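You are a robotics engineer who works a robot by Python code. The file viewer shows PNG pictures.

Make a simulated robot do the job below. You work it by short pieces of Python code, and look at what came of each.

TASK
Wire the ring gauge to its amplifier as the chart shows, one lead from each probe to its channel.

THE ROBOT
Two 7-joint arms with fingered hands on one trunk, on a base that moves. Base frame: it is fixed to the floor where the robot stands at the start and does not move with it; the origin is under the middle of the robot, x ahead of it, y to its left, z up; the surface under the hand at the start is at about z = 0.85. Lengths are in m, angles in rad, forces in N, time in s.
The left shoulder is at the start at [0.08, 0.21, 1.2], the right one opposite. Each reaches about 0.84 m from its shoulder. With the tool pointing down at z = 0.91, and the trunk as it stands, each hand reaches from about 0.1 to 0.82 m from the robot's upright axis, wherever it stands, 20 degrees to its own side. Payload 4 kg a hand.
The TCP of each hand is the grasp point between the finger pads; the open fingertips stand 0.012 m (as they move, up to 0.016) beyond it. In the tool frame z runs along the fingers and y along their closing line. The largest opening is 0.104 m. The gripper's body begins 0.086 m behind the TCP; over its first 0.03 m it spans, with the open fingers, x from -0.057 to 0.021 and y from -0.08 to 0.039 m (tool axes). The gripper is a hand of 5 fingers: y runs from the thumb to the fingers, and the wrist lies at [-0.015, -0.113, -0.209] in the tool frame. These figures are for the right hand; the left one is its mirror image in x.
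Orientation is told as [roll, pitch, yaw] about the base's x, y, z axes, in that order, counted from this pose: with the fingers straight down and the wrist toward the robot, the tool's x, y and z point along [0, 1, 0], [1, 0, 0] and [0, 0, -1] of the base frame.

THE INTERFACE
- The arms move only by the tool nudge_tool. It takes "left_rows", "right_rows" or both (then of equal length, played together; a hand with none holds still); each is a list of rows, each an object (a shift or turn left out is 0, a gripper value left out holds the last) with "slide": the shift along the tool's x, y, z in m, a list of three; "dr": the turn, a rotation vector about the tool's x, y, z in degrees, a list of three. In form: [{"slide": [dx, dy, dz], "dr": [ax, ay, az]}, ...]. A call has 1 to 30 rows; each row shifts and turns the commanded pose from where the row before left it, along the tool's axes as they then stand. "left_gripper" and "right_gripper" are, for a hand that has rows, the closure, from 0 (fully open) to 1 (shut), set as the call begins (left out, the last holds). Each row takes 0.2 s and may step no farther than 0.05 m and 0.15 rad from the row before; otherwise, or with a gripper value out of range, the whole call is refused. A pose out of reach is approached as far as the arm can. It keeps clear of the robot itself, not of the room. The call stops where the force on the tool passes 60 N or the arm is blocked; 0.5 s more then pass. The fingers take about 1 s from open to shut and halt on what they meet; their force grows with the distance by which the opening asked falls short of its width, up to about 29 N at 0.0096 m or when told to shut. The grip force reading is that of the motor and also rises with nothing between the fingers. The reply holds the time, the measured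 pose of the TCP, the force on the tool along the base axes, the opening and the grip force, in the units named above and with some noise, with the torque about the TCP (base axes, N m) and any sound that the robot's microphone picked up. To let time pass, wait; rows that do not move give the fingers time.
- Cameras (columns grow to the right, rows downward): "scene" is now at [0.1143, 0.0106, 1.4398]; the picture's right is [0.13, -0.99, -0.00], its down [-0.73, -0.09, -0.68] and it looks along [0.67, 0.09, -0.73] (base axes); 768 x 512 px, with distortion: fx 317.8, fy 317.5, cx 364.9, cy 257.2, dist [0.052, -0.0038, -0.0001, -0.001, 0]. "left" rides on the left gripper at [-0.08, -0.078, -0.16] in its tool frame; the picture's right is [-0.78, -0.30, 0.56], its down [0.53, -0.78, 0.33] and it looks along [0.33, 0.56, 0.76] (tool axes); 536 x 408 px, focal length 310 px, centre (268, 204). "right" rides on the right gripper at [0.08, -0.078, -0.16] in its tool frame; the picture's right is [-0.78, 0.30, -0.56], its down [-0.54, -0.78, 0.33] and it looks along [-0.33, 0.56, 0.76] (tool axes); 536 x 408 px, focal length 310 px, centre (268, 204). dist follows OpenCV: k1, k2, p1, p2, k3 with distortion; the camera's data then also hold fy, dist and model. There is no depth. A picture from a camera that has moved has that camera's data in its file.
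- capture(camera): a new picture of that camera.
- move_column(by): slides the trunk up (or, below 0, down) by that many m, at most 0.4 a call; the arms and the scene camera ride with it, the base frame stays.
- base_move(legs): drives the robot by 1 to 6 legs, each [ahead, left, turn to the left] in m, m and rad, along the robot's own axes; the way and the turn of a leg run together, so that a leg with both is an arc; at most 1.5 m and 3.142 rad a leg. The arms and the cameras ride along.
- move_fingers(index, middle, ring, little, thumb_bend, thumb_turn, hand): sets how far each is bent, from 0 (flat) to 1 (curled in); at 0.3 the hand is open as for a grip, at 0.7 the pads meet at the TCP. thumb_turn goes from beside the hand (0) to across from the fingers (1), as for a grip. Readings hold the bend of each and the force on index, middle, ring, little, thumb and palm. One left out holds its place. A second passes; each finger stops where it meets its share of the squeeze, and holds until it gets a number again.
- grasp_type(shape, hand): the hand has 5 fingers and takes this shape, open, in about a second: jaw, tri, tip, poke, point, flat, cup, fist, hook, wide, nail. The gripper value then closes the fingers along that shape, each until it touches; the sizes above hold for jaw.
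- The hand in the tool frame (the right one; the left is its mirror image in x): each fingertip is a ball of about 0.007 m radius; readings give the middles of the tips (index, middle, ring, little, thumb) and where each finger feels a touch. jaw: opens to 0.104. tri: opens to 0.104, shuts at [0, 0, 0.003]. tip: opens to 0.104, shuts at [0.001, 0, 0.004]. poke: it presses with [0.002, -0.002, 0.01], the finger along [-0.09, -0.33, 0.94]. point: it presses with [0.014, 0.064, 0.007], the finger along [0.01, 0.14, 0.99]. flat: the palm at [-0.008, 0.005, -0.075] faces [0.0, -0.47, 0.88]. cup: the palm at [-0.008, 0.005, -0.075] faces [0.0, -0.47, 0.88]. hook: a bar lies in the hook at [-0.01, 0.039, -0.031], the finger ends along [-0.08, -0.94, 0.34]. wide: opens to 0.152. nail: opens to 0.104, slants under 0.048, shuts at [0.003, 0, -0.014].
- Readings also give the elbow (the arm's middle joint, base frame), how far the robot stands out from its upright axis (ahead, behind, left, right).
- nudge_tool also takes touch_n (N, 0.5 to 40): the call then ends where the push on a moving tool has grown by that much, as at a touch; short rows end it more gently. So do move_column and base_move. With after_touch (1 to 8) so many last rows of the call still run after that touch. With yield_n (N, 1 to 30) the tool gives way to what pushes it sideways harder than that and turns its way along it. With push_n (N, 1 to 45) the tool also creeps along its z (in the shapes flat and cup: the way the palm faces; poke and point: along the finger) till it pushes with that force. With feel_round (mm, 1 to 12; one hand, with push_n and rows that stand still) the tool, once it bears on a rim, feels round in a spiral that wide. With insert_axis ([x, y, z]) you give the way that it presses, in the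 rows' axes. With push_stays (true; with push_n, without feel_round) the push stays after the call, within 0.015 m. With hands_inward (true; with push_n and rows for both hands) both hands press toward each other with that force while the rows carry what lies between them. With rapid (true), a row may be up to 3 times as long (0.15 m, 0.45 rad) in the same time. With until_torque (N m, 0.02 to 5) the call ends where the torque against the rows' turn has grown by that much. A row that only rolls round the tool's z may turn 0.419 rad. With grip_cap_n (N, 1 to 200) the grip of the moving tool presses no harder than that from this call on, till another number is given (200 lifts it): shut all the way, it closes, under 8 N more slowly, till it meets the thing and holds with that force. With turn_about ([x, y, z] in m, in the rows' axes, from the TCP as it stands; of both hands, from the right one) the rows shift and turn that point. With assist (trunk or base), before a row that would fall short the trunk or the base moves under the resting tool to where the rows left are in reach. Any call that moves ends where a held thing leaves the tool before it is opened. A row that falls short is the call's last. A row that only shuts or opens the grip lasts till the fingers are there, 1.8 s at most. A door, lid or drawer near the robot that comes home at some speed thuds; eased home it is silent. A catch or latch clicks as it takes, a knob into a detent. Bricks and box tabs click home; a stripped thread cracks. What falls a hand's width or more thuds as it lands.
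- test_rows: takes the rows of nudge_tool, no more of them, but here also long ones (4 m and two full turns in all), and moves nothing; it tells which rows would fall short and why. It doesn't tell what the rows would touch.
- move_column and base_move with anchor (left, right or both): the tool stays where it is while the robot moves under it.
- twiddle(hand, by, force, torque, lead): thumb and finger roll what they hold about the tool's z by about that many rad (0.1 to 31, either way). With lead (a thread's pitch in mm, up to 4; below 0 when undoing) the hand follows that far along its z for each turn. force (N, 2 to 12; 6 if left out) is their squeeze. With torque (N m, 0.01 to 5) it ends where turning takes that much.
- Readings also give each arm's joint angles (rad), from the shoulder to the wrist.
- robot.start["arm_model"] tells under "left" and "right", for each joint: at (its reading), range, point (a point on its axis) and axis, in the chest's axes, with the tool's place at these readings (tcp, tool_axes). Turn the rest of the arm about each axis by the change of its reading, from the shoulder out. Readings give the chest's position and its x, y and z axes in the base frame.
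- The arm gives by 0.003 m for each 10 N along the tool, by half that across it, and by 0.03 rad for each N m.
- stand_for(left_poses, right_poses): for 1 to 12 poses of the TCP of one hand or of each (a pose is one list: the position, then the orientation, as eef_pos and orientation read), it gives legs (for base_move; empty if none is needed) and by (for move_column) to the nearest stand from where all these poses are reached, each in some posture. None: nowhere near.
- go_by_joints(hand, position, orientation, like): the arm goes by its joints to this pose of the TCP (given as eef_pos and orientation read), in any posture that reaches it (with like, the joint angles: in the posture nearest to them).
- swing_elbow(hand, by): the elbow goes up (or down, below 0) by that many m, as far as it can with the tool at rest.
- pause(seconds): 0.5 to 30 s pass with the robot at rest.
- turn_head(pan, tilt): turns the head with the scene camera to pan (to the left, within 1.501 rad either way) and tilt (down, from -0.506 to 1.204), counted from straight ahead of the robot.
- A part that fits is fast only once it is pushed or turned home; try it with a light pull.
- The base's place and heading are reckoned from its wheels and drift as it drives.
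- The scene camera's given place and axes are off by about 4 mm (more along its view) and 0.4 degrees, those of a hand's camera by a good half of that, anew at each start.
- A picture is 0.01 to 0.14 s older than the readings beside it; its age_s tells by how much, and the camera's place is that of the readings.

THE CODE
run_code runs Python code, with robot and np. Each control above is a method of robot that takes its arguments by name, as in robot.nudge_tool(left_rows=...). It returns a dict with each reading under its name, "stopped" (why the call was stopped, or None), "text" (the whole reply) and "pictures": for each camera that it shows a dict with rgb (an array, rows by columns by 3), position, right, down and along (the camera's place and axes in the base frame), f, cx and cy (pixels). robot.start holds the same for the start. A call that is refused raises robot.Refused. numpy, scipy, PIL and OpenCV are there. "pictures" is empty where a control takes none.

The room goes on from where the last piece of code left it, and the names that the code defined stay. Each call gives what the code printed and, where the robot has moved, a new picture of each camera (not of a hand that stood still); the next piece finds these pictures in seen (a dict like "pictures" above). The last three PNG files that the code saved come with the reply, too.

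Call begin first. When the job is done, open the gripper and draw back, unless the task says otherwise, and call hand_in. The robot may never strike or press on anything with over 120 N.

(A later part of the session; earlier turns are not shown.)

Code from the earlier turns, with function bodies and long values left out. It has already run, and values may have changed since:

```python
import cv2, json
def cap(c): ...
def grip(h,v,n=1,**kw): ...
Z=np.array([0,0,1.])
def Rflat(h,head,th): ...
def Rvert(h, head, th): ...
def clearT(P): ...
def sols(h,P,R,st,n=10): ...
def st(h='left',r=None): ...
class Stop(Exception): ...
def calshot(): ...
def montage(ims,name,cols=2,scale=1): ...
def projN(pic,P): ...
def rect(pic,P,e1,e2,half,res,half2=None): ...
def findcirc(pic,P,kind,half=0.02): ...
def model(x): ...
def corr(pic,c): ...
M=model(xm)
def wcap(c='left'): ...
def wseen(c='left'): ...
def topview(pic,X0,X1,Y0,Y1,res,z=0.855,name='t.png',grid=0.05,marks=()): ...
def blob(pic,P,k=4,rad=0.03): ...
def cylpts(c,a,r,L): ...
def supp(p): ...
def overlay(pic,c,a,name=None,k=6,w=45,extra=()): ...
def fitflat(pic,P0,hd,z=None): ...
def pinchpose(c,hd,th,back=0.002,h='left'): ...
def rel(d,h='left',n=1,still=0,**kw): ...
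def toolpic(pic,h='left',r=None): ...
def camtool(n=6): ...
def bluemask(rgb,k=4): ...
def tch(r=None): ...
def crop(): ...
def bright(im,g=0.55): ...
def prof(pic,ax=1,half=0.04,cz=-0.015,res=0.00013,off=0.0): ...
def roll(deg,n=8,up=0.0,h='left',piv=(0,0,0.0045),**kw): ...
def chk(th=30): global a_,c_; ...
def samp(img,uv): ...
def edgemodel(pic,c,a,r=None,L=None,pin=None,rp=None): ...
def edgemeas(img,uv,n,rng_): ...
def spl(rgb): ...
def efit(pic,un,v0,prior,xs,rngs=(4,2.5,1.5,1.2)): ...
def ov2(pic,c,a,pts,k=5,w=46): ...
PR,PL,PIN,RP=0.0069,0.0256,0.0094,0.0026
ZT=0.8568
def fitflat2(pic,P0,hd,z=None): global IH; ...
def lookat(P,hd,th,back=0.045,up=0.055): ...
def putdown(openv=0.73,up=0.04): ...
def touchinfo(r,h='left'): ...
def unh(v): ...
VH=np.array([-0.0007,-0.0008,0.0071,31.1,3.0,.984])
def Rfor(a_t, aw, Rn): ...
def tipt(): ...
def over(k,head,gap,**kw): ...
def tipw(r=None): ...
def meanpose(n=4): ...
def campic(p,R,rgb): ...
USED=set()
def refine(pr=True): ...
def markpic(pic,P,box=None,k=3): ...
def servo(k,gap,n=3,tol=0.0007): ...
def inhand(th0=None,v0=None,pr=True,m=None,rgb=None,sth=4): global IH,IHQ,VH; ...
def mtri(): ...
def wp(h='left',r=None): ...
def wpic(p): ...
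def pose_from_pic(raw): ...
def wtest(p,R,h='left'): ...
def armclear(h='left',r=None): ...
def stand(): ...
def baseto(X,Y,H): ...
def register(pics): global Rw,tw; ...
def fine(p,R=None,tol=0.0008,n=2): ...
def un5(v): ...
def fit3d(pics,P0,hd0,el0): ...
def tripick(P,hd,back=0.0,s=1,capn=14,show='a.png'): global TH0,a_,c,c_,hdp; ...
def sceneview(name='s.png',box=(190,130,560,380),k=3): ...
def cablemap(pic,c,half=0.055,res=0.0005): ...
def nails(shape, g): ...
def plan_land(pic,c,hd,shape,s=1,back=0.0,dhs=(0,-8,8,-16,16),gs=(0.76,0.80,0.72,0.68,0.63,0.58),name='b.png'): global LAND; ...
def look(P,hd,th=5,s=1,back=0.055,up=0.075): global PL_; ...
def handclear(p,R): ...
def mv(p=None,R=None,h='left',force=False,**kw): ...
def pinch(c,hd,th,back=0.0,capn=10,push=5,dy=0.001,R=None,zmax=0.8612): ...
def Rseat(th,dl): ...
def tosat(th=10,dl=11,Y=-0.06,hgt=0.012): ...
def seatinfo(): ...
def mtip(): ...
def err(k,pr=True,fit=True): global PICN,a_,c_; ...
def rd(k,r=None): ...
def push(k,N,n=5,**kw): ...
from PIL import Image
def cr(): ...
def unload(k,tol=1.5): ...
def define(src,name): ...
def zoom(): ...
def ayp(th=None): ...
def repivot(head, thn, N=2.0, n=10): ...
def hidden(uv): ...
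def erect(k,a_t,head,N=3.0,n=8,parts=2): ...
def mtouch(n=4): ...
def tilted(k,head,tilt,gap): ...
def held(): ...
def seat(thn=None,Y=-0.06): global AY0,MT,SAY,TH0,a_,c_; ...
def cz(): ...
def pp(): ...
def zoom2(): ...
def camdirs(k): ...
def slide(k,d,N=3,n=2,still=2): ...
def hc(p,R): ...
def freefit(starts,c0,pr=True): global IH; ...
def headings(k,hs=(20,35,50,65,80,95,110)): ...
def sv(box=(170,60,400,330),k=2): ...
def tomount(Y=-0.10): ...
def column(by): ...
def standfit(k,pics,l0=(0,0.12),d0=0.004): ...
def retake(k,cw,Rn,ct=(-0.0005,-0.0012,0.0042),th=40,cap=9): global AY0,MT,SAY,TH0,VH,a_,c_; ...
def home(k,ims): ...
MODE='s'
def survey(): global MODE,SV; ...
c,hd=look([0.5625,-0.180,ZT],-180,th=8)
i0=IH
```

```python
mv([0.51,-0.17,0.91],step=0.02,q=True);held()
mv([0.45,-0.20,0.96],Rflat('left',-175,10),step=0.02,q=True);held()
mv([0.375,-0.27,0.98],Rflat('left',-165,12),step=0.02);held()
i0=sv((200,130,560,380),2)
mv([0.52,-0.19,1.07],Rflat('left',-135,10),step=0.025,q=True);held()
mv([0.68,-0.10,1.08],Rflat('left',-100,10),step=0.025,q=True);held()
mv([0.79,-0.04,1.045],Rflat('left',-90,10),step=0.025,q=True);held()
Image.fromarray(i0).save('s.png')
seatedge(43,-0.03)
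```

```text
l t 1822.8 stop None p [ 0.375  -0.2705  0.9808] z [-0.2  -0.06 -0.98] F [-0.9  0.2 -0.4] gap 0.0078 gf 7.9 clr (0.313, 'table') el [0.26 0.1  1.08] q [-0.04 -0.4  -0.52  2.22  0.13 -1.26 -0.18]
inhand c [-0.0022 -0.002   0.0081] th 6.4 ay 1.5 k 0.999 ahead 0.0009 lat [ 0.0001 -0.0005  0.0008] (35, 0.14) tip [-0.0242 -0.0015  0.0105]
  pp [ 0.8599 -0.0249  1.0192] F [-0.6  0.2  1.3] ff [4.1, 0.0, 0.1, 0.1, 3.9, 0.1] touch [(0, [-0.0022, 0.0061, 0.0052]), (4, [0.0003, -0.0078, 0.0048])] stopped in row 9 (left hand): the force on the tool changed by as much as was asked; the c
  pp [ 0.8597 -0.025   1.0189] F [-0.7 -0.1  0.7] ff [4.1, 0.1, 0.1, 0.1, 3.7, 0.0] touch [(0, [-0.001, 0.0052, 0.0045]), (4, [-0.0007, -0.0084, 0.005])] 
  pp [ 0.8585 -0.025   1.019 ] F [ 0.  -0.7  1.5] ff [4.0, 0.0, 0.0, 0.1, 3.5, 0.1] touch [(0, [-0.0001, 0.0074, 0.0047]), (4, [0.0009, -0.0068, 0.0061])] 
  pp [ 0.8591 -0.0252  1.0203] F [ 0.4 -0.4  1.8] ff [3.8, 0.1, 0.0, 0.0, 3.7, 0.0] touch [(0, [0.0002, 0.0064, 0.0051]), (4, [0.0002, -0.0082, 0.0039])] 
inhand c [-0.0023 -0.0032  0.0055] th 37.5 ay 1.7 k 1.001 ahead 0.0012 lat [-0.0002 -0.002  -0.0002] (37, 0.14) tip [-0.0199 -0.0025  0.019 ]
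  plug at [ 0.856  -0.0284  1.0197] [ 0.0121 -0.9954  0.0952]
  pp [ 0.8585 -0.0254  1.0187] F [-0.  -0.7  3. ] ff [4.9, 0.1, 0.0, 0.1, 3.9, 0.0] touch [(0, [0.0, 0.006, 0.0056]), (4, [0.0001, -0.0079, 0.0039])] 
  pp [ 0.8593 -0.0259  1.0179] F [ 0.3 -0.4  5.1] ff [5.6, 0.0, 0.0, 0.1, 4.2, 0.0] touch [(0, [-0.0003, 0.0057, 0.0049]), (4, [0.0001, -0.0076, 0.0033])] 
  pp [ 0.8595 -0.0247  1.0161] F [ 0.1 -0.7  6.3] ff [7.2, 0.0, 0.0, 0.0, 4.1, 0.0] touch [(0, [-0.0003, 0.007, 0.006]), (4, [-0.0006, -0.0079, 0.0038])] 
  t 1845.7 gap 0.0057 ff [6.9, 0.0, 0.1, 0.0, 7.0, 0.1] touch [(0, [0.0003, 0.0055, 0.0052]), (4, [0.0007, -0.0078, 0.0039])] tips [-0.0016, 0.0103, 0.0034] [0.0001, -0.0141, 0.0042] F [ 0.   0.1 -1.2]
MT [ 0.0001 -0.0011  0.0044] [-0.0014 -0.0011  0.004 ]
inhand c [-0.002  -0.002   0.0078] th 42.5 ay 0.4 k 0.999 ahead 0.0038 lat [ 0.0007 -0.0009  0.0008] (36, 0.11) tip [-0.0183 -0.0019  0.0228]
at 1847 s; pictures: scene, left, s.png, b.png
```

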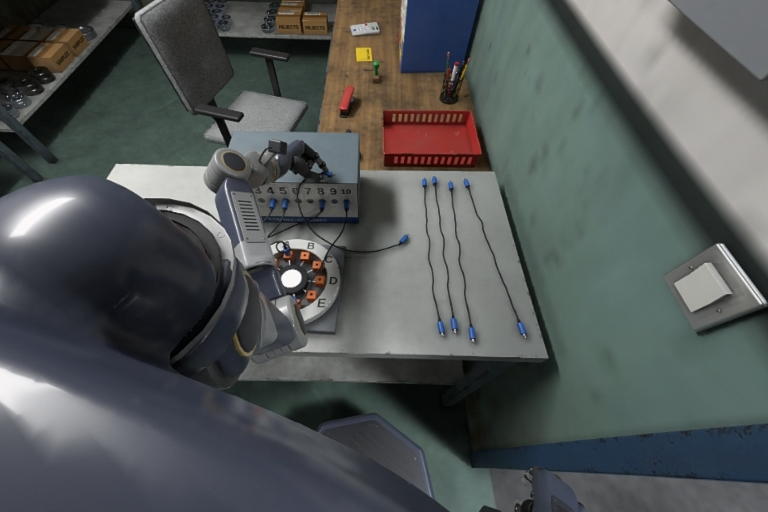

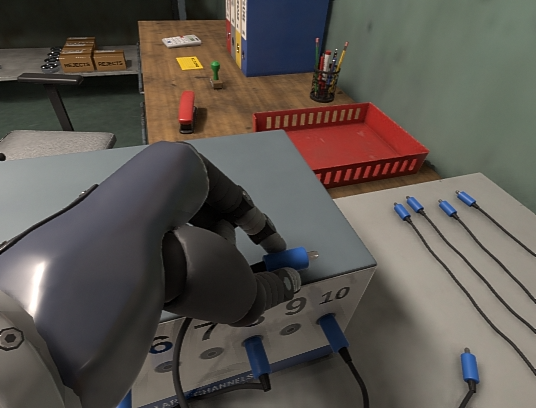

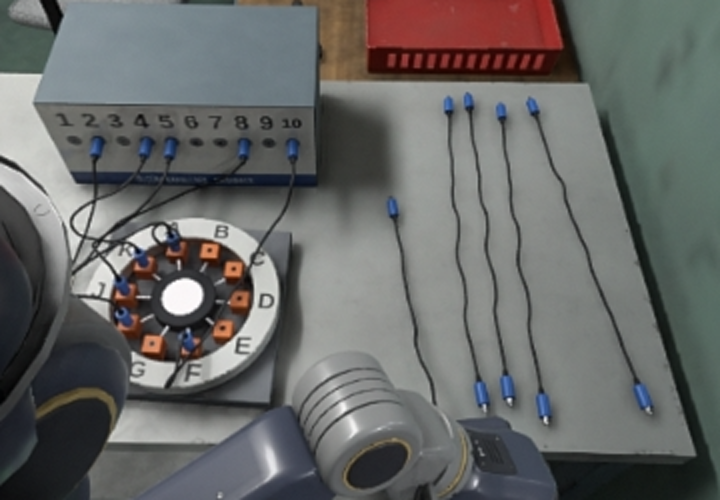

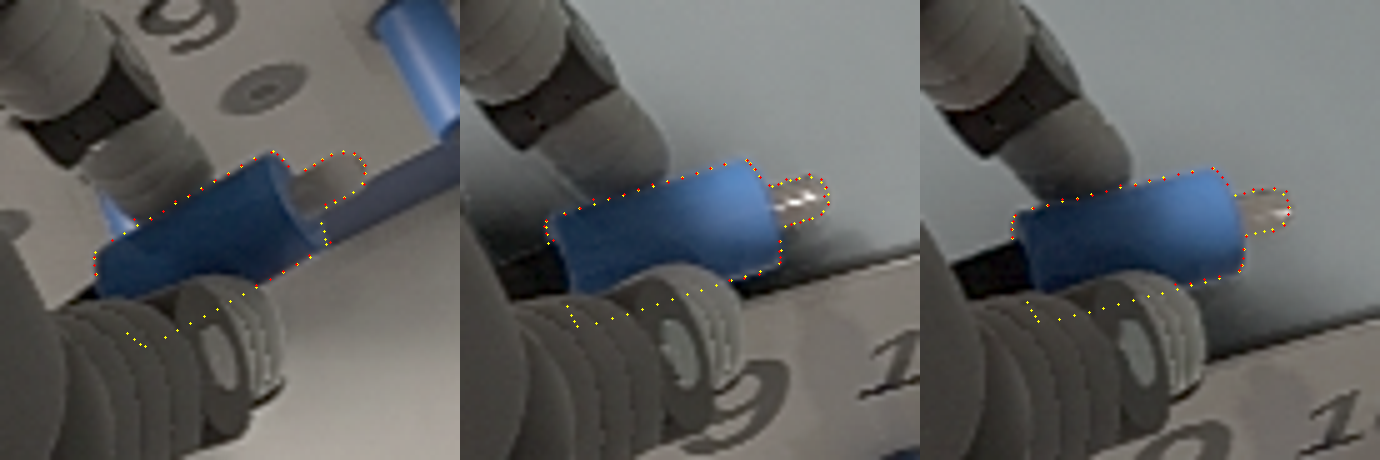

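```python
headings('G',(70,78,86,94,102))
toprobe('G',86,via=[0.62,0.02,1.02])
```

```text
70 [(0.0111, 'plugF', 'iPIP'), (0.0412, 'plate', 'iDIP'), (0.0431, 'plugH', 'iDIP')] [(0.31, 0.23, 'table')]
78 [(0.0136, 'plugF', 'mDIP'), (0.0396, 'plugH', 'iDIP'), (0.0412, 'plate', 'iDIP')] [(0.24, 0.23, 'table')]
86 [(0.0137, 'plugF', 'mDIP'), (0.0357, 'plugH', 'iDIP'), (0.0412, 'plate', 'iDIP')] [(0.13, 0.23, 'table')]
94 [(0.0144, 'plugF', 'mDIP'), (0.0316, 'plugH', 'iDIP'), (0.0412, 'plate', 'iDIP')] [(0.15, 0.23, 'table')]
102 [(0.0125, 'plugF', 'tMP'), (0.0273, 'plugH', 'iDIP'), (0.0412, 'plate', 'iDIP')] [(0.4, 0.23, 'table')]
l t 1854.8 stop None p [0.5849 0.0751 0.9631] z [ 0.05  0.73 -0.68] F [-0.3 -0.5 -0.2] gap 0.0067 gf 7.0 clr (0.267, 'table') el [0.18 0.06 1.1 ] q [ 0.38 -0.58 -0.22  2.11 -1.07 -1.17  0.26]
  t 1855.6 gap 0.0067 ff [6.9, 0.0, 0.0, 0.1, 6.9, 0.0] touch [(0, [-0.0011, 0.0064, 0.0049]), (4, [-0.001, -0.007, 0.0036])] tips [-0.0016, 0.0103, 0.0034] [-0.001, -0.0137, 0.0036] F [-0.2 -0.3 -0.9]
refine ['C', 'D', 'E', 6, 7] [ 0.0001 -0.0008 -0.0014  0.0001 -0.001   0.0018] res 0.11
  tip-hole mm [ 0.2 -3.9 38.5] axis [-0.006 -0.028 -1.   ] th 41.3 ay 0.0 (35, 0.15) by readings [ 0.2 -1.6 39.2]
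at 1856 s; pictures: scene, left, b.png
```

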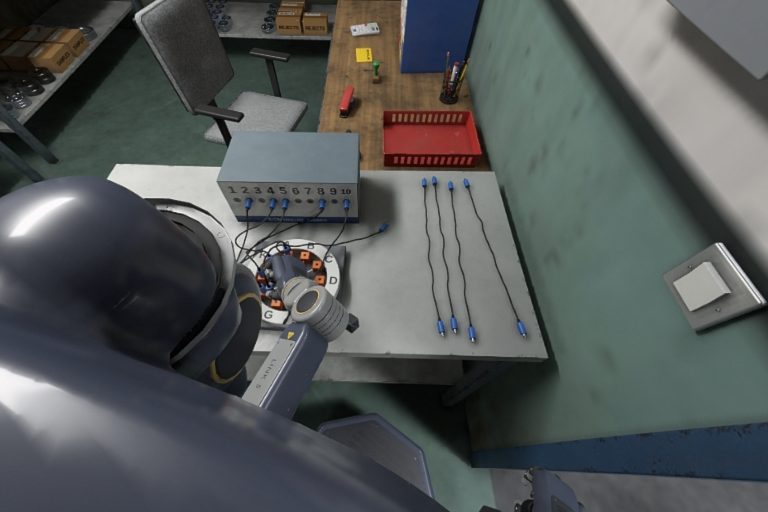

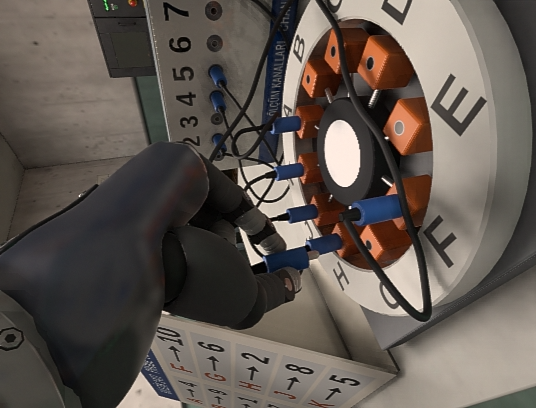

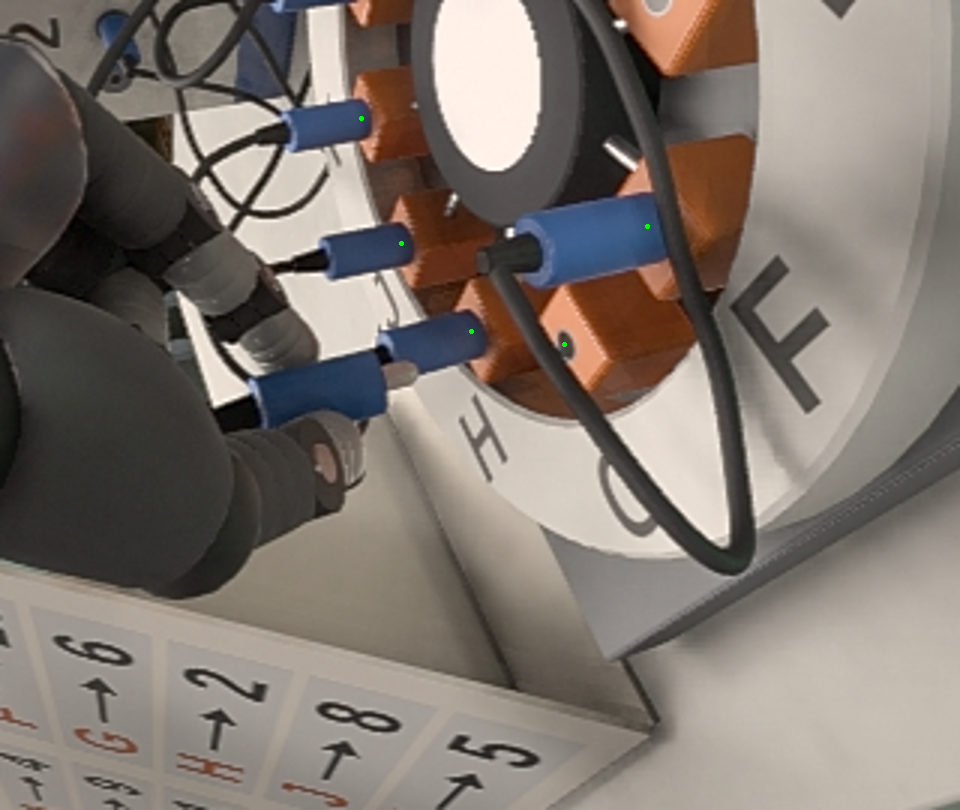

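```python
TH0=VH[3]
i0=lineup('G',88);Image.fromarray(np.hstack([i0,IH[50:410]])).save('b.png')
```

```text
tip-hole mm [ 1.4  1.2 13. ] axis [ 0.013  0.1   -0.995] th 47.1 ay 0.6 (24, 0.23) by readings [ 1.   2.7 13.6]
  tip-hole mm [-2.  -4.6  8.2] axis [-0.048 -0.142 -0.989] th 38.6 ay -1.8 (21, 0.26) by readings [-3.2 -2.8  9.1]
  tip-hole mm [0.3 0.9 3.1] axis [-0.055 -0.125 -0.991] th 39.4 ay -2.3 (27, 0.21) by readings [-0.5  2.4  4. ]
  tip-hole mm [-0.6 -0.2  4.2] axis [-0.053 -0.116 -0.992] th 39.8 ay -2.3 (24, 0.23) by readings [-1.6  0.5  5.4]
at 1861 s; pictures: scene, left, b.png
```

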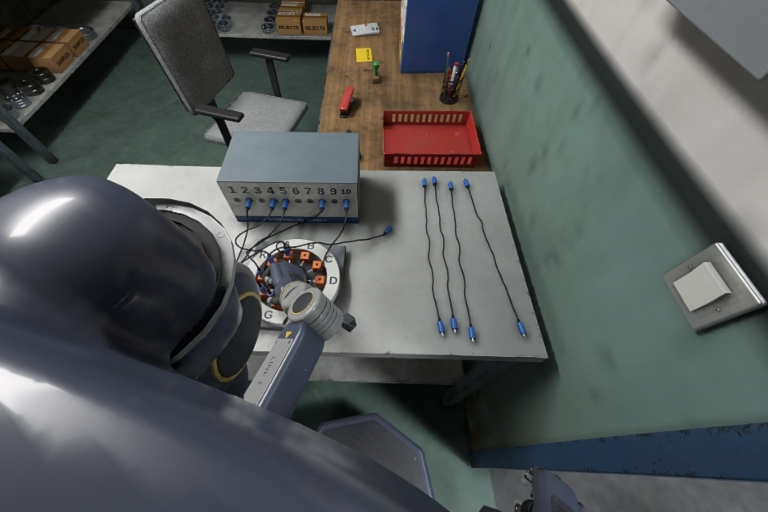

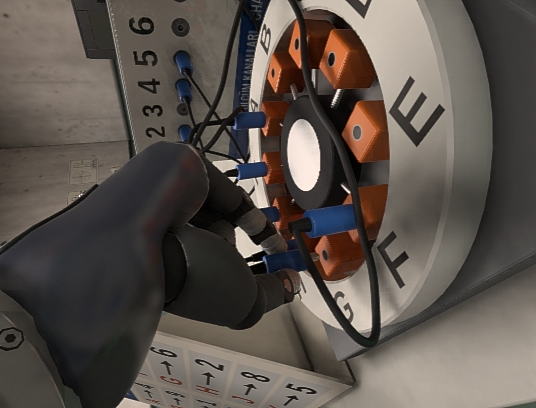

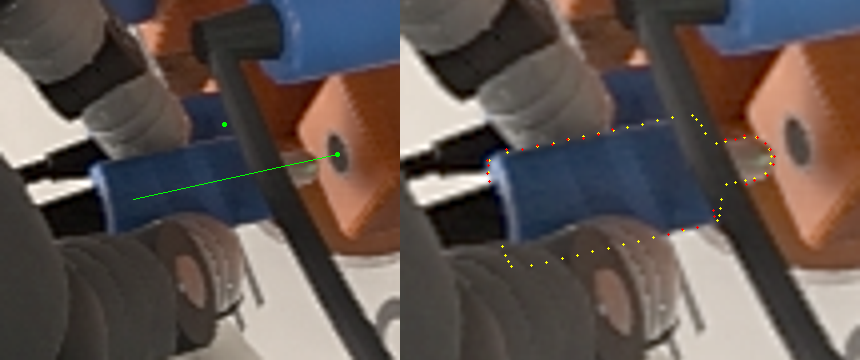

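```python
TH0=41;AY0=-0.8;SAY=1.0;MT=mtouch(3).mean(0)
c_,a_=inhand(41,VH,m=MT,sth=0.7)
p,R=over('G',88,0.006);mv(p,R,step=0.005,astep=0.04,q=True)
err('G');Image.fromarray(np.hstack([zoomk('G'),IH[50:410]])).save('b.png')
```

```text
    if fit: c_,a_=inhand(None,VH,pr=False,rgb=pic['rgb'],m=MT)
    e=p+R@tipt()-M[k]
    if pr: print('  tip-hole mm',np.round(e*1000,1),'axis',np.round(R@a_,3),'th %.1f ay %.1f'%(VH[3],VH[4]),IHQ,'by readings',np.round((tipw()-M[k])*1000,1))
    PICN=pic
    return e

inhand c [-0.0026 -0.0036  0.006 ] th 40.8 ay -1.5 k 1.001 ahead 0.0026 lat [-0.     -0.0017 -0.0001] (24, 0.21) tip [-0.0195 -0.0042  0.0205]
  tip-hole mm [-0.1 -1.7  3.6] axis [ 0.012 -0.025 -1.   ] th 39.7 ay -0.9 (29, 0.12) by readings [-1.5 -0.8  4.7]
at 1863 s; pictures: scene, left, b.png
```

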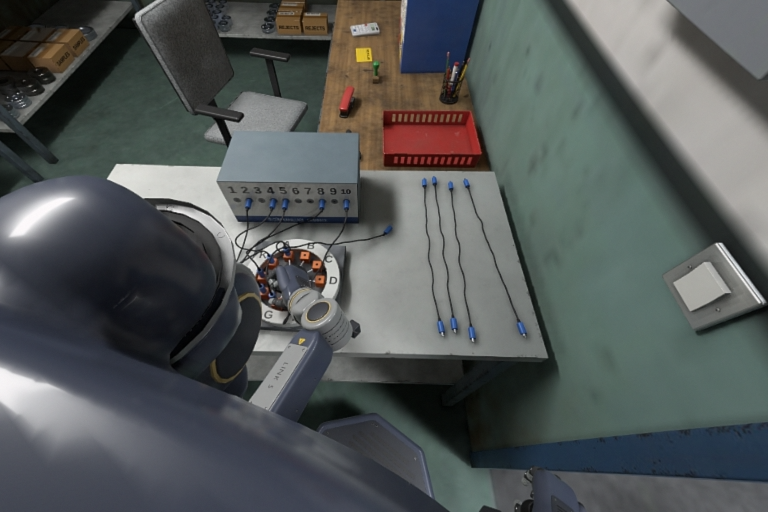

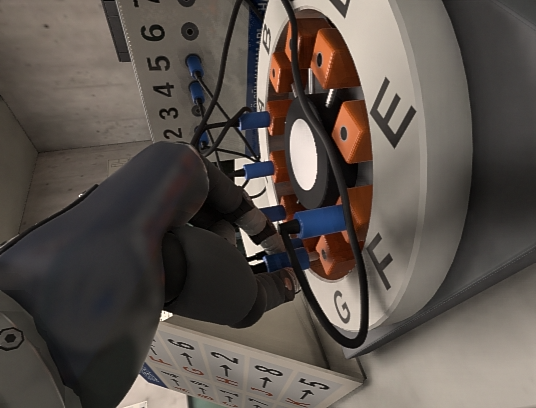

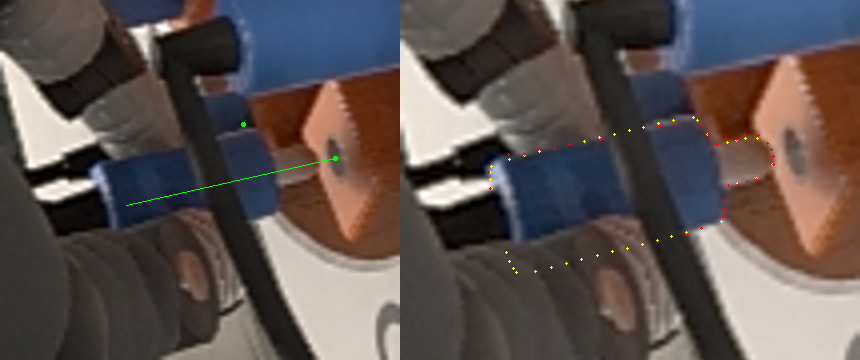

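```python
TH0=40;e=errn('G',3)
rel([-e[0],-e[1]*0.9,0],n=2,still=2);e=errn('G',2)
ims=[zoomk('G')]
o,v,u=enter('G',ims)
if o[2]>0.0008: o=sink('G',ims)
Image.fromarray(np.hstack(ims)).save('b.png')
```

```text
e [-0.  -1.6  3.6] th,ay [[39.7, -0.9], [39.5, -0.9], [39.6, -0.9]] (29, 0.14) axis [ 0.01 -0.03 -1.  ]
  e [-0.2 -0.4  3.5] th,ay [[38.2, -1.8], [38.4, -1.6]] (28, 0.24) axis [ 0.   -0.05 -1.  ]
  rd [-0.6 -0.  -2.2] F [-0.2 -0.4  1.8] ff 7.6 7.6 tips [-0.0016, 0.0103, 0.0034] [-0.0013, -0.0138, 0.0035]  []
  middle: view 0.9 across -1.0 depth 1.5 mm; lean across 2.6, th 38.8 (27, 0.23)
  rd [-0.2  0.2 -2.2] F [-0.5 -0.4  3. ] ff 8.9 9.2 tips [-0.0016, 0.0103, 0.0034] [0.0003, -0.0138, 0.0034]  []
  middle: view 2.4 across 0.0 depth 3.3 mm; lean across 1.3, th 40.3 (30, 0.22)
at 1868 s; pictures: scene, left, b.png
```

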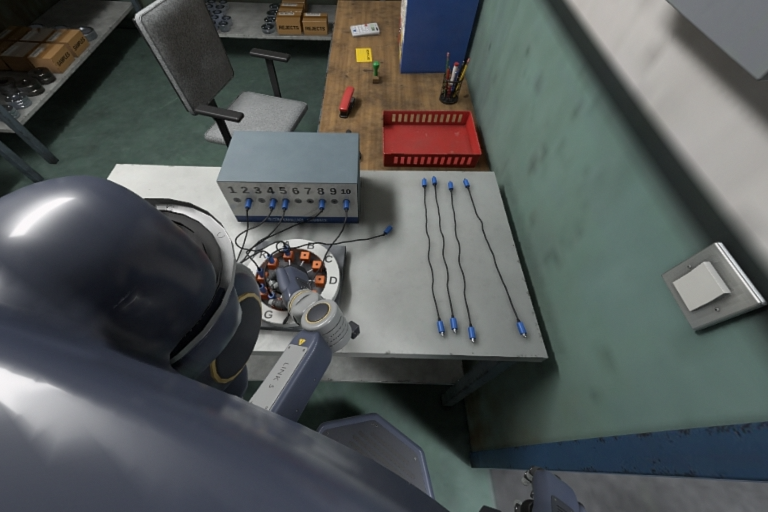

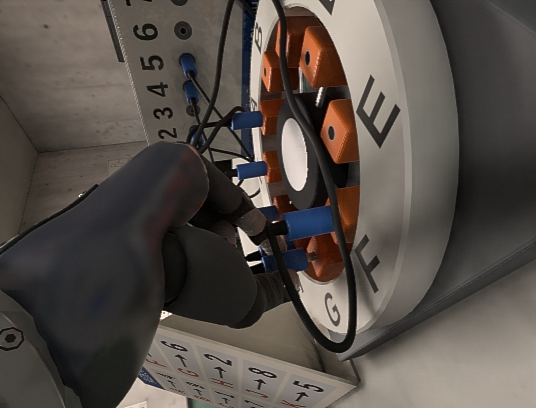

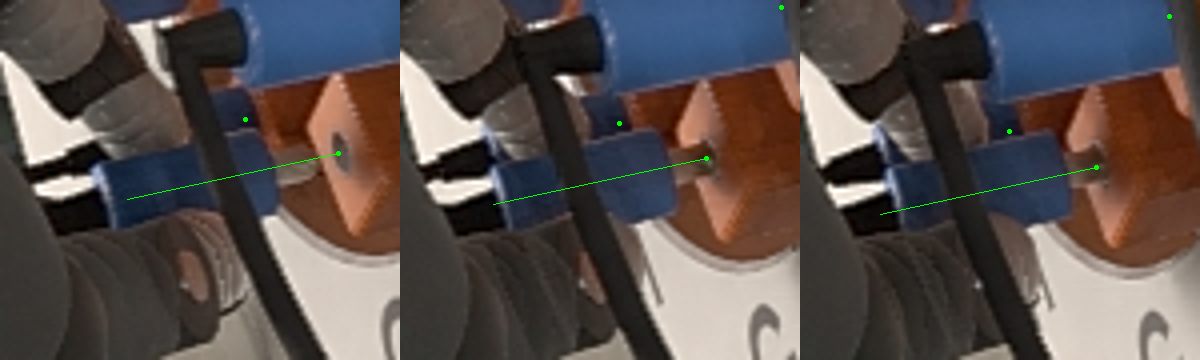

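```python
ims=[]
r=push('G',6.5,n=5,grip_cap_n=10);o,v,u=cerr('G');ims.append(zoomk('G'))
print(home('G',ims));Image.fromarray(np.hstack(ims)).save('b.png')
```

```text
rd [ 0.3  0.  -4.9] F [ 0.4 -0.1  5. ] ff 10.4 10.7 tips [-0.0019, 0.0096, 0.0037] [0.0004, -0.0125, 0.0046]  []
  middle: view 1.4 across -0.0 depth 4.2 mm; lean across 0.3, th 42.4 (25, 0.2)
  rd [ 0.2 -0.8 -7.3] F [ 0.6 -0.7  5.7] ff 14.4 14.8 tips [-0.0041, 0.0084, 0.0037] [0.0015, -0.0131, 0.0034]  []
  rd [ -0.6  -8.2 -12.3] F [-2.4 -9.5  4.2] ff 10.1 16.8 tips [-0.004, 0.004, 0.0027] [-0.0022, -0.0077, 0.0011]  []
  pinch collapsed
  rd [ -0.6  -8.3 -11.9] F [ -2.7 -12.4   0.5] ff 14.1 18.2 tips [-0.0039, 0.004, 0.0034] [-0.0011, -0.0067, 0.0017]  []
False
at 1874 s; pictures: scene, left, b.png
```

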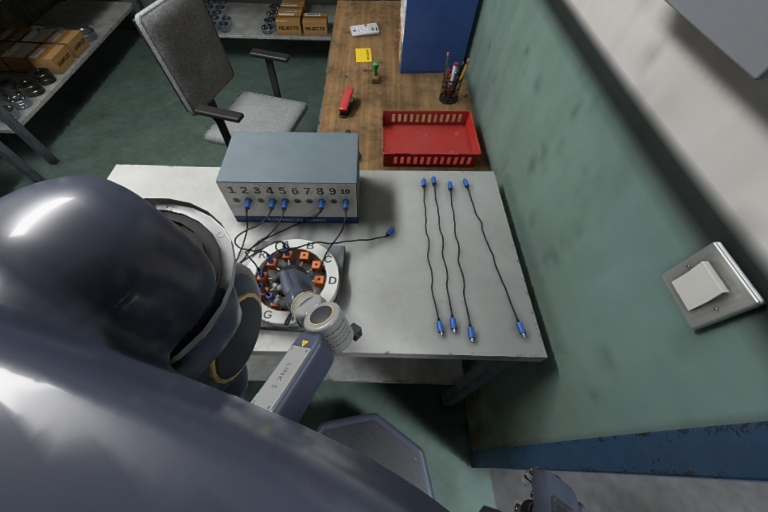

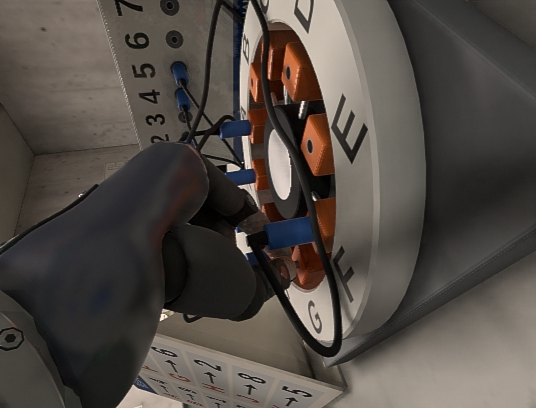

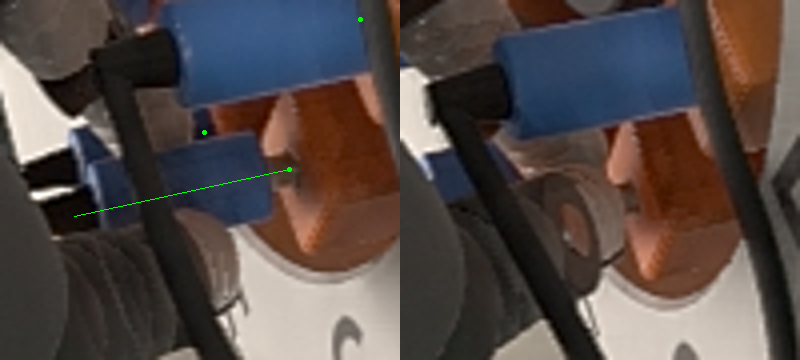

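```python
r=rel([0,-0.008,0.004],n=3,still=1,grip_cap_n=4);touchinfo(r)
grip('left',0.80,n=3)
Rn=Rvert('left',88,41)
cw=M['G']+Z*(PL/2+0.005)
pn=cw-Rn@np.array([-0.0005,-0.0008,0.0048])
mv(pn-Rn[:,2]*0.016+Z*0.010,Rn,step=0.006,q=True,force=True)
p_,R_,PA=refine()
mv(pn-Rn[:,2]*0.016+Z*0.035,Rn,step=0.01,q=True,force=True)
p_,R_,PB=refine()
cw,aw_=standfit('G',[PA,PB],l0=(0,0.08),d0=0.005)
```

```text
pp [0.585  0.0719 0.913 ] F [-0.2 -3.5 -0.4] ff [0.0, 0.1, 0.0, 0.0, 0.0, 0.1] touch [] 
refine ['C', 'D', 'E', 6, 7] [-0.0006 -0.0003 -0.0013  0.0002 -0.0027  0.002 ] res 0.31
refine ['D', 'E', 6] [-0.0007 -0.0012 -0.0008 -0.0002 -0.0006  0.0003] res 0.13
stand lean [ 9.307  24.5068] depth 0.005247670326190575 off [ 0. -0.] c [0.5849 0.0859 0.9108]
at 1878 s; pictures: scene, left, a.png
```

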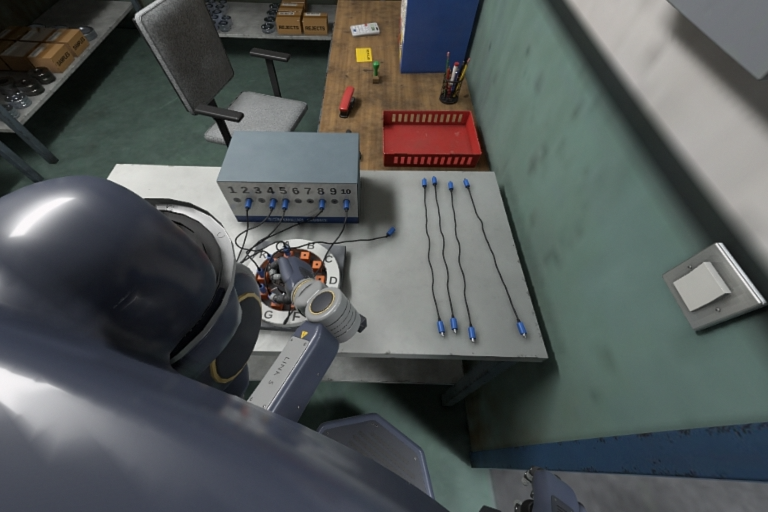

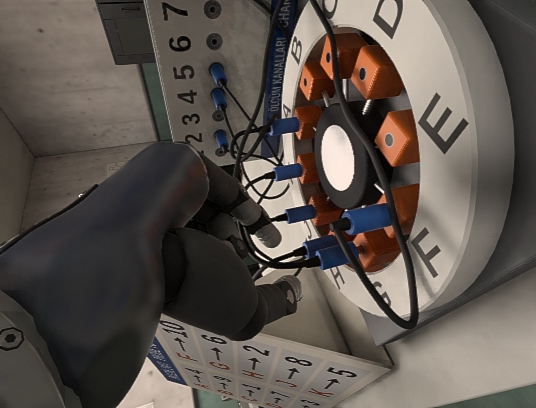

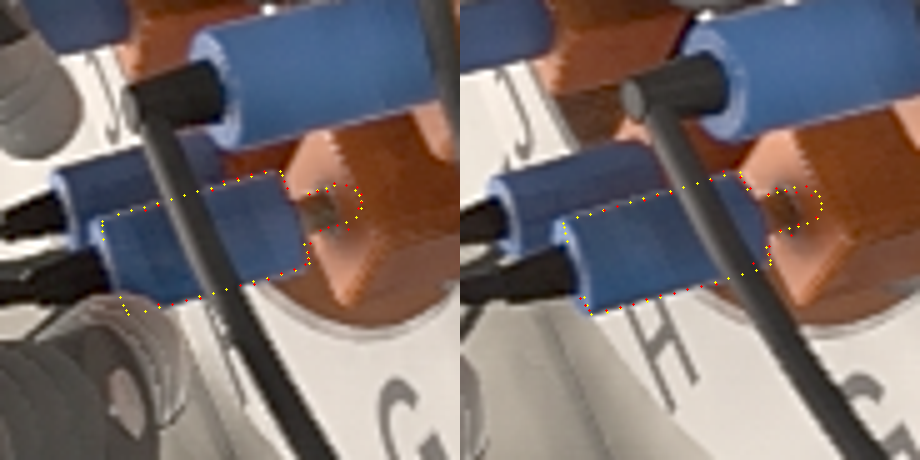

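```python
r=rel([0,-0.005,0.05],n=3)
mv([0.60,0.10,1.06],Rflat('left',-85,5),step=0.025,q=True)
p_,R_,PC=refine()
cw,aw_=standfit('G',[PA,PB,PC],l0=(0.03,0.1),d0=0.005)
```

```text
refine ['C', 'D', 'E', 3, 6, 7, 9] [ 0.0006 -0.0001 -0.0003 -0.0001  0.0003  0.0002] res 0.1
stand lean [2.1195 5.9298] depth 0.003910051916316901 off [0.0002 0.0006] c [0.5833 0.0818 0.9136]
at 1882 s; pictures: scene, left, a.png
```

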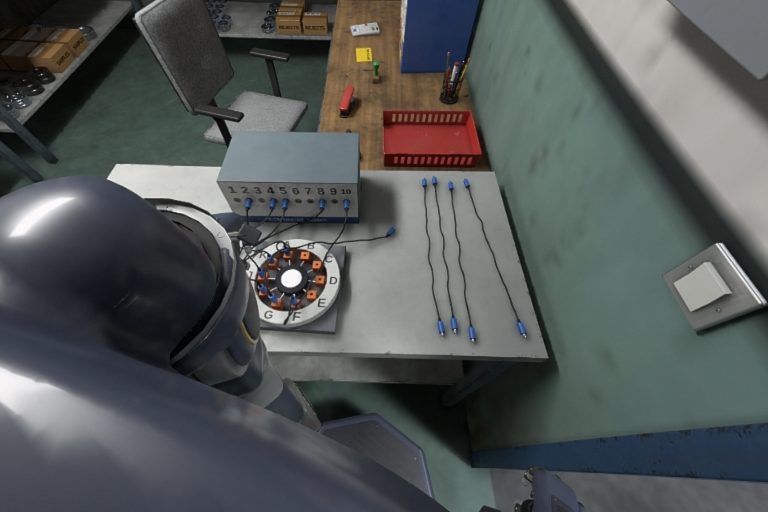

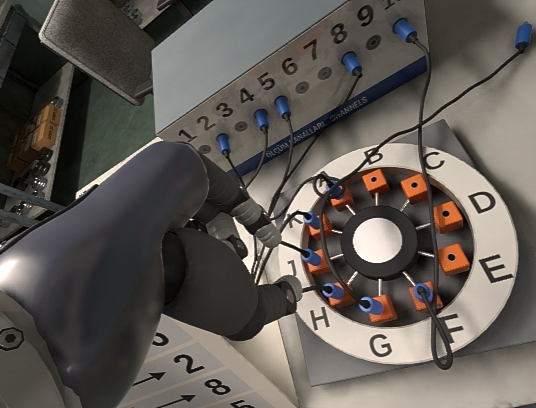

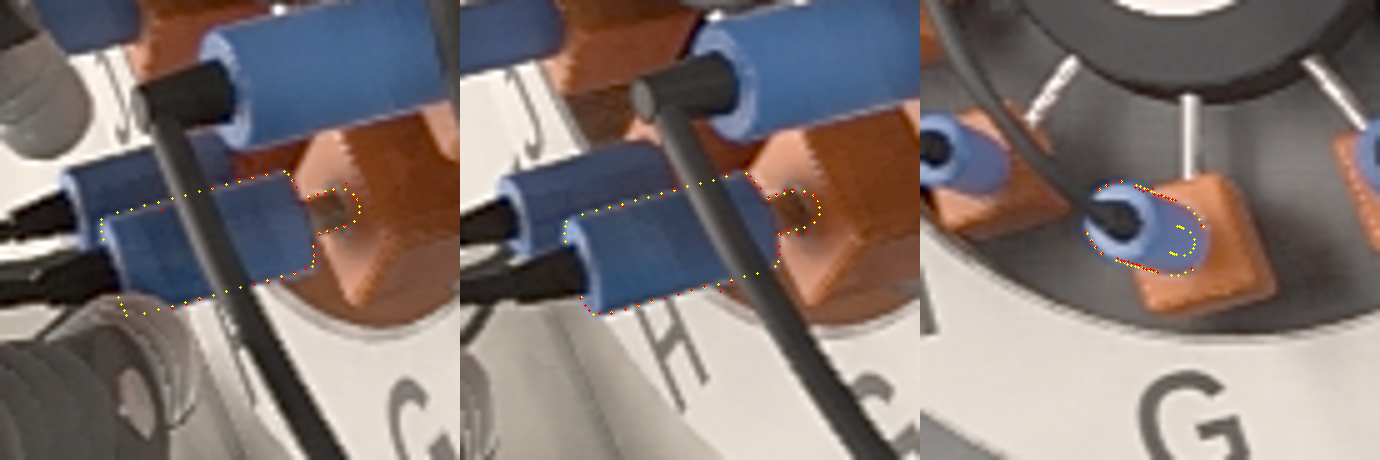

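```python
grip('left',0.80,n=1)
mv([0.60,0.05,1.03],Rflat('left',-95,-15),step=0.025,q=True)
pn=cw-Rn@np.array([-0.0005,-0.0008,0.0048])
mv(pn-Rn[:,2]*0.018+Z*0.04,Rn,q=True);mv(pn-Rn[:,2]*0.016+Z*0.008,Rn,step=0.01,q=True);refine()
retake('G',cw,Rn,th=38)
ims=[IH[50:410]]
d=(M['G']-cw)*[1,1,0]
slide('G',d*0.9,N=3,n=3,still=1);o,v,u=cerr('G');ims.append(zoomk('G'))
Image.fromarray(np.hstack(ims)).save('b.png')
```

```text
refine ['C', 'D', 'E', 6] [-0.0002 -0.0006 -0.0017  0.0004 -0.002   0.0011] res 0.36
  pp [0.5846 0.0805 0.9173] F [-0.   0.1  0.3] ff [7.2, 0.0, 0.0, 0.0, 7.0, 0.0] touch [(0, [-0.0008, 0.0057, 0.0039]), (4, [0.0003, -0.0085, 0.0023])] 
inhand c [-0.0005 -0.0035  0.0038] th 44.7 ay 4.3 k 1.001 ahead -0.0000 lat [-0.0001 -0.0026  0.0002] (25, 0.29) tip [-0.0162 -0.0018  0.0194]
  rd [ 1.  -0.2 -1.9] F [0.3 0.5 2.6] ff 8.0 7.3 tips [-0.0018, 0.0105, 0.0038] [0.0005, -0.0131, 0.0021]  []
  middle: view 0.5 across 0.4 depth 4.2 mm; lean across -0.4, th 39.8 (24, 0.18)
at 1896 s; pictures: scene, left, b.png
```

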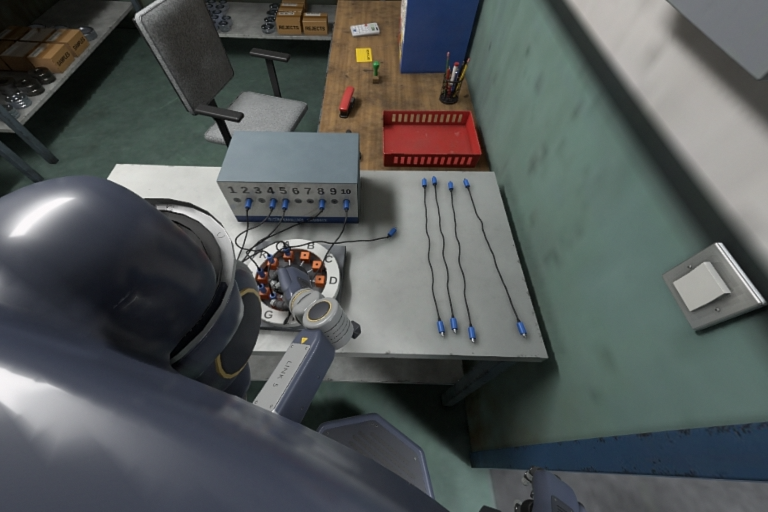

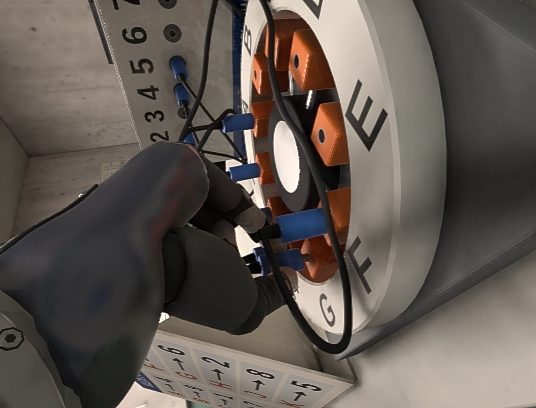

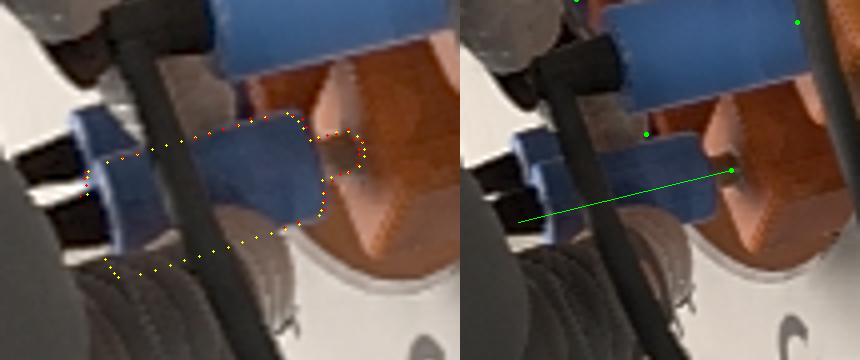

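```python
ims=[];print(home('G',ims));Image.fromarray(np.hstack(ims)).save('b.png')
```

```text
rd [ 0.9  1.2 -3.4] F [0.1 0.4 5.6] ff 11.0 10.6 tips [-0.0018, 0.0105, 0.0038] [0.0003, -0.0121, 0.0019]  []
  rd [  0.8  -5.5 -10.9] F [-0.2 -5.6  4.2] ff 4.5 7.5 tips [-0.0021, 0.0049, 0.0026] [0.0006, -0.0085, 0.0012]  []
  pinch collapsed
  rd [ 0.4 -6.1 -9.8] F [-0.1 -8.2  0.8] ff 5.6 5.6 tips [-0.002, 0.0031, 0.0029] [-0.0009, -0.0085, 0.0017]  []
False
at 1900 s; pictures: scene, left, b.png
```

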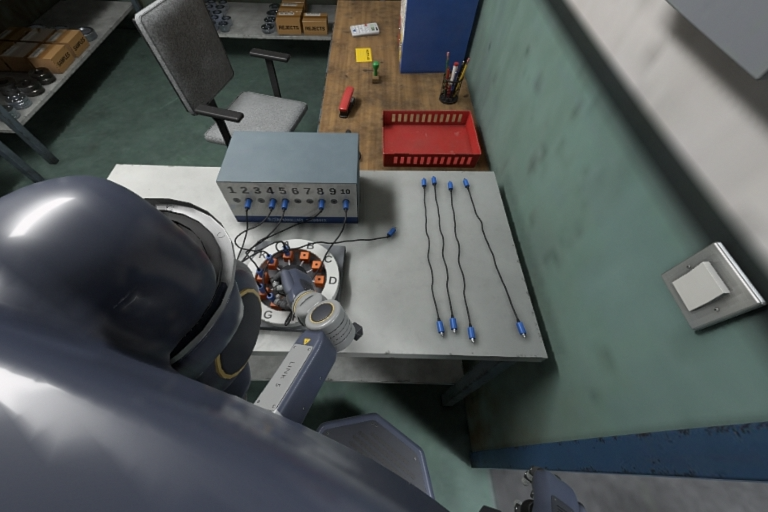

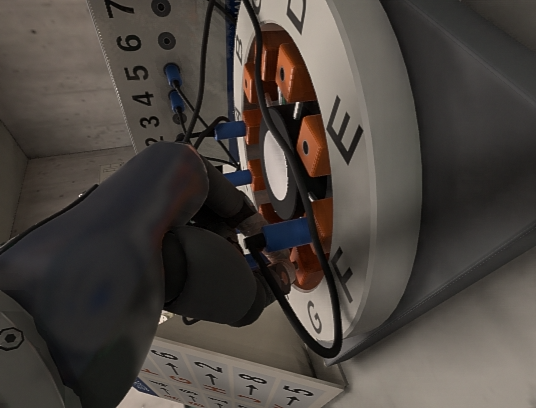

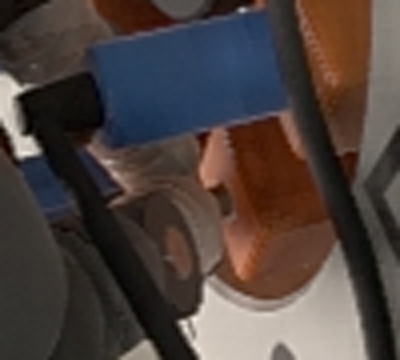

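```python
r=rel([0,-0.006,0.004],n=3,still=1,grip_cap_n=4);touchinfo(r)
grip('left',0.80,n=3)
mv(pn-Rn[:,2]*0.016+Z*0.008,Rn,step=0.006,q=True,force=True)
p_,R_,PA=refine();i0=markpic(PA,[M['G'],cw],box=(260,210,360,300),k=4)
retake('G',cw,Rn,ct=(-0.0018,-0.0012,0.0027),th=38)
ims=[i0,IH[50:410]]
slide('G',d*0.6,N=2.5,n=3,still=1);o,v,u=cerr('G');ims.append(zoomk('G'))
r=grip('left',1.0,n=3,grip_cap_n=17);touchinfo(r);rd('G')
Image.fromarray(np.hstack(ims)).save('b.png')
```

```text
pp [0.5851 0.0709 0.9118] F [-0.  -2.9  0.4] ff [0.0, 0.0, 0.1, 0.0, 2.7, 0.0] touch [(4, [0.0015, -0.0035, 0.0075])] 
refine ['C', 'D', 'E', 6] [-0.0004 -0.0018 -0.0008  0.0002 -0.0032  0.0009] res 0.36
  pp [0.5847 0.0822 0.9154] F [-0.1 -0.1 -0. ] ff [7.7, 0.1, 0.0, 0.0, 7.9, 0.1] touch [(0, [-0.0011, 0.006, 0.003]), (4, [0.0, -0.008, 0.0025])] 
inhand c [-0.0012 -0.002   0.0046] th 37.4 ay -2.0 k 1.000 ahead 0.0017 lat [ 0.0005 -0.0007  0.0006] (24, 0.31) tip [-0.0188 -0.0028  0.0181]
  rd [ 0.2  0.7 -4.1] F [0.3 1.6 2.9] ff 8.3 7.4 tips [-0.0013, 0.0107, 0.0048] [0.0017, -0.0128, 0.0025]  []
  middle: view 1.7 across 0.9 depth 4.9 mm; lean across -1.7, th 36.4 (27, 0.22)
  pp [0.5852 0.0814 0.9149] F [0.7 0.9 3.3] ff [15.8, 0.0, 0.1, 0.0, 14.8, 0.1] touch [(0, [-0.0032, 0.0053, 0.0046]), (4, [0.0, -0.0071, 0.0015])] 
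  rd [ 0.1  1.1 -4.4] F [0.7 0.9 3.3] ff 15.8 14.8 tips [-0.0028, 0.0107, 0.0038] [0.0002, -0.0117, 0.0019]  []
at 1912 s; pictures: scene, left, b.png
```

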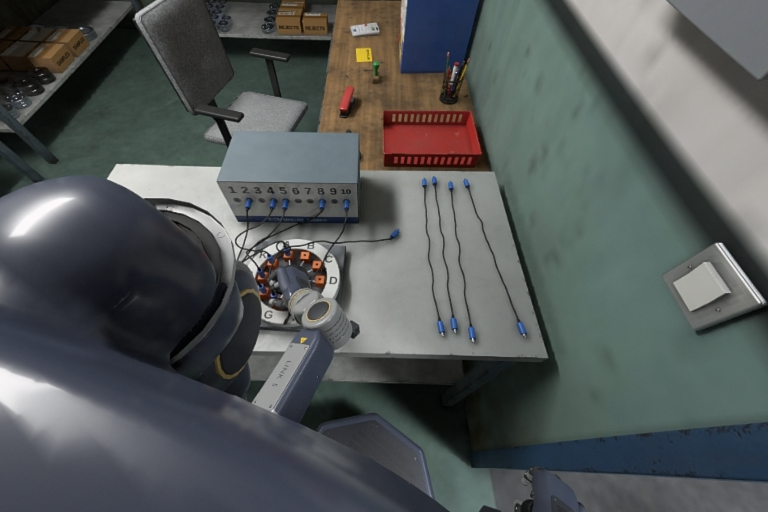

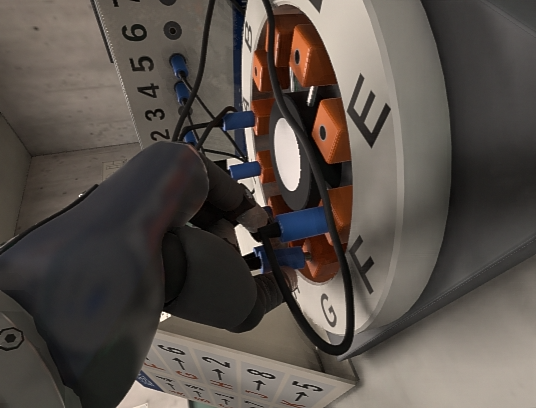

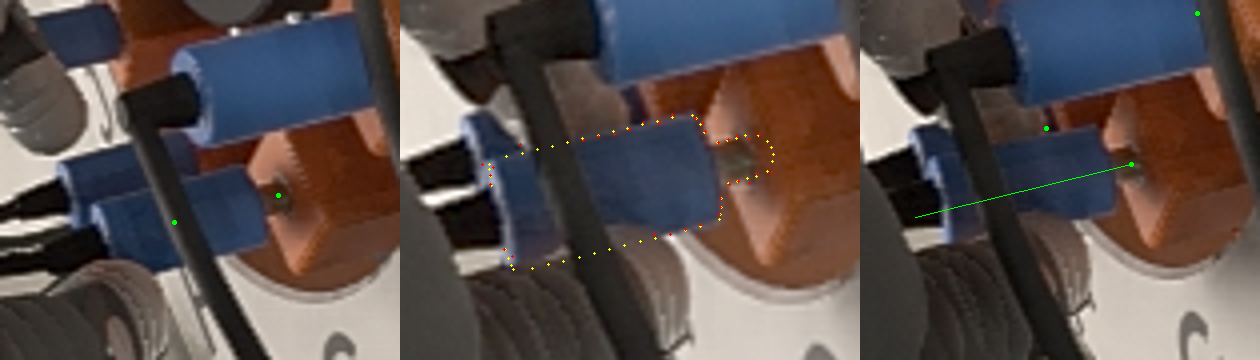

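```python
def home(k,ims,seq=((8,17),(10,19),(12,21),(14,22),(16,22))):
    ok=False
    for N,cp in seq:
        r=push(k,N,n=5,grip_cap_n=cp)
        if 'heard' in r: break
        t=np.array(r['left_fingertips'])
        if t[0][1]-t[4][1]<0.0145: print('  pinch collapsed');unload(k);break
    ok='snap' in str(r.get('heard'))
    ims.append(cv2.resize(bright(cap('left')['rgb'][215:305,240:340],0.75),(400,360),interpolation=cv2.INTER_CUBIC))
    return ok
ims=[];print(home('G',ims));Image.fromarray(np.hstack(ims)).save('b.png')
```

```text
rd [ 0.5  0.5 -6.6] F [1.9 0.8 5.7] ff 16.8 15.9 tips [-0.0028, 0.0103, 0.0035] [0.0014, -0.0118, 0.0023]  []
  rd [ 1.8  0.5 -7.4] F [1.2 0.3 8.1] ff 17.4 17.8 tips [-0.0007, 0.0097, 0.0047] [0.0033, -0.0117, 0.002]  []
  rd [ 1.8  0.5 -7.8] F [ 1.1  0.5 11. ] ff 19.4 20.5 tips [-0.0002, 0.011, 0.0039] [0.004, -0.0109, 0.0021]  []
  rd [ 1.7  0.4 -8. ] F [ 0.9  0.9 13. ] ff 19.3 21.1 tips [-0.0008, 0.0098, 0.0041] [0.004, -0.0109, 0.0021]  []
  rd [ 1.7  0.2 -8.2] F [ 0.6  0.6 15. ] ff 19.3 21.5 tips [-0.0008, 0.0098, 0.0041] [0.004, -0.0109, 0.0021]  []
False
at 1918 s; pictures: scene, left, b.png
```

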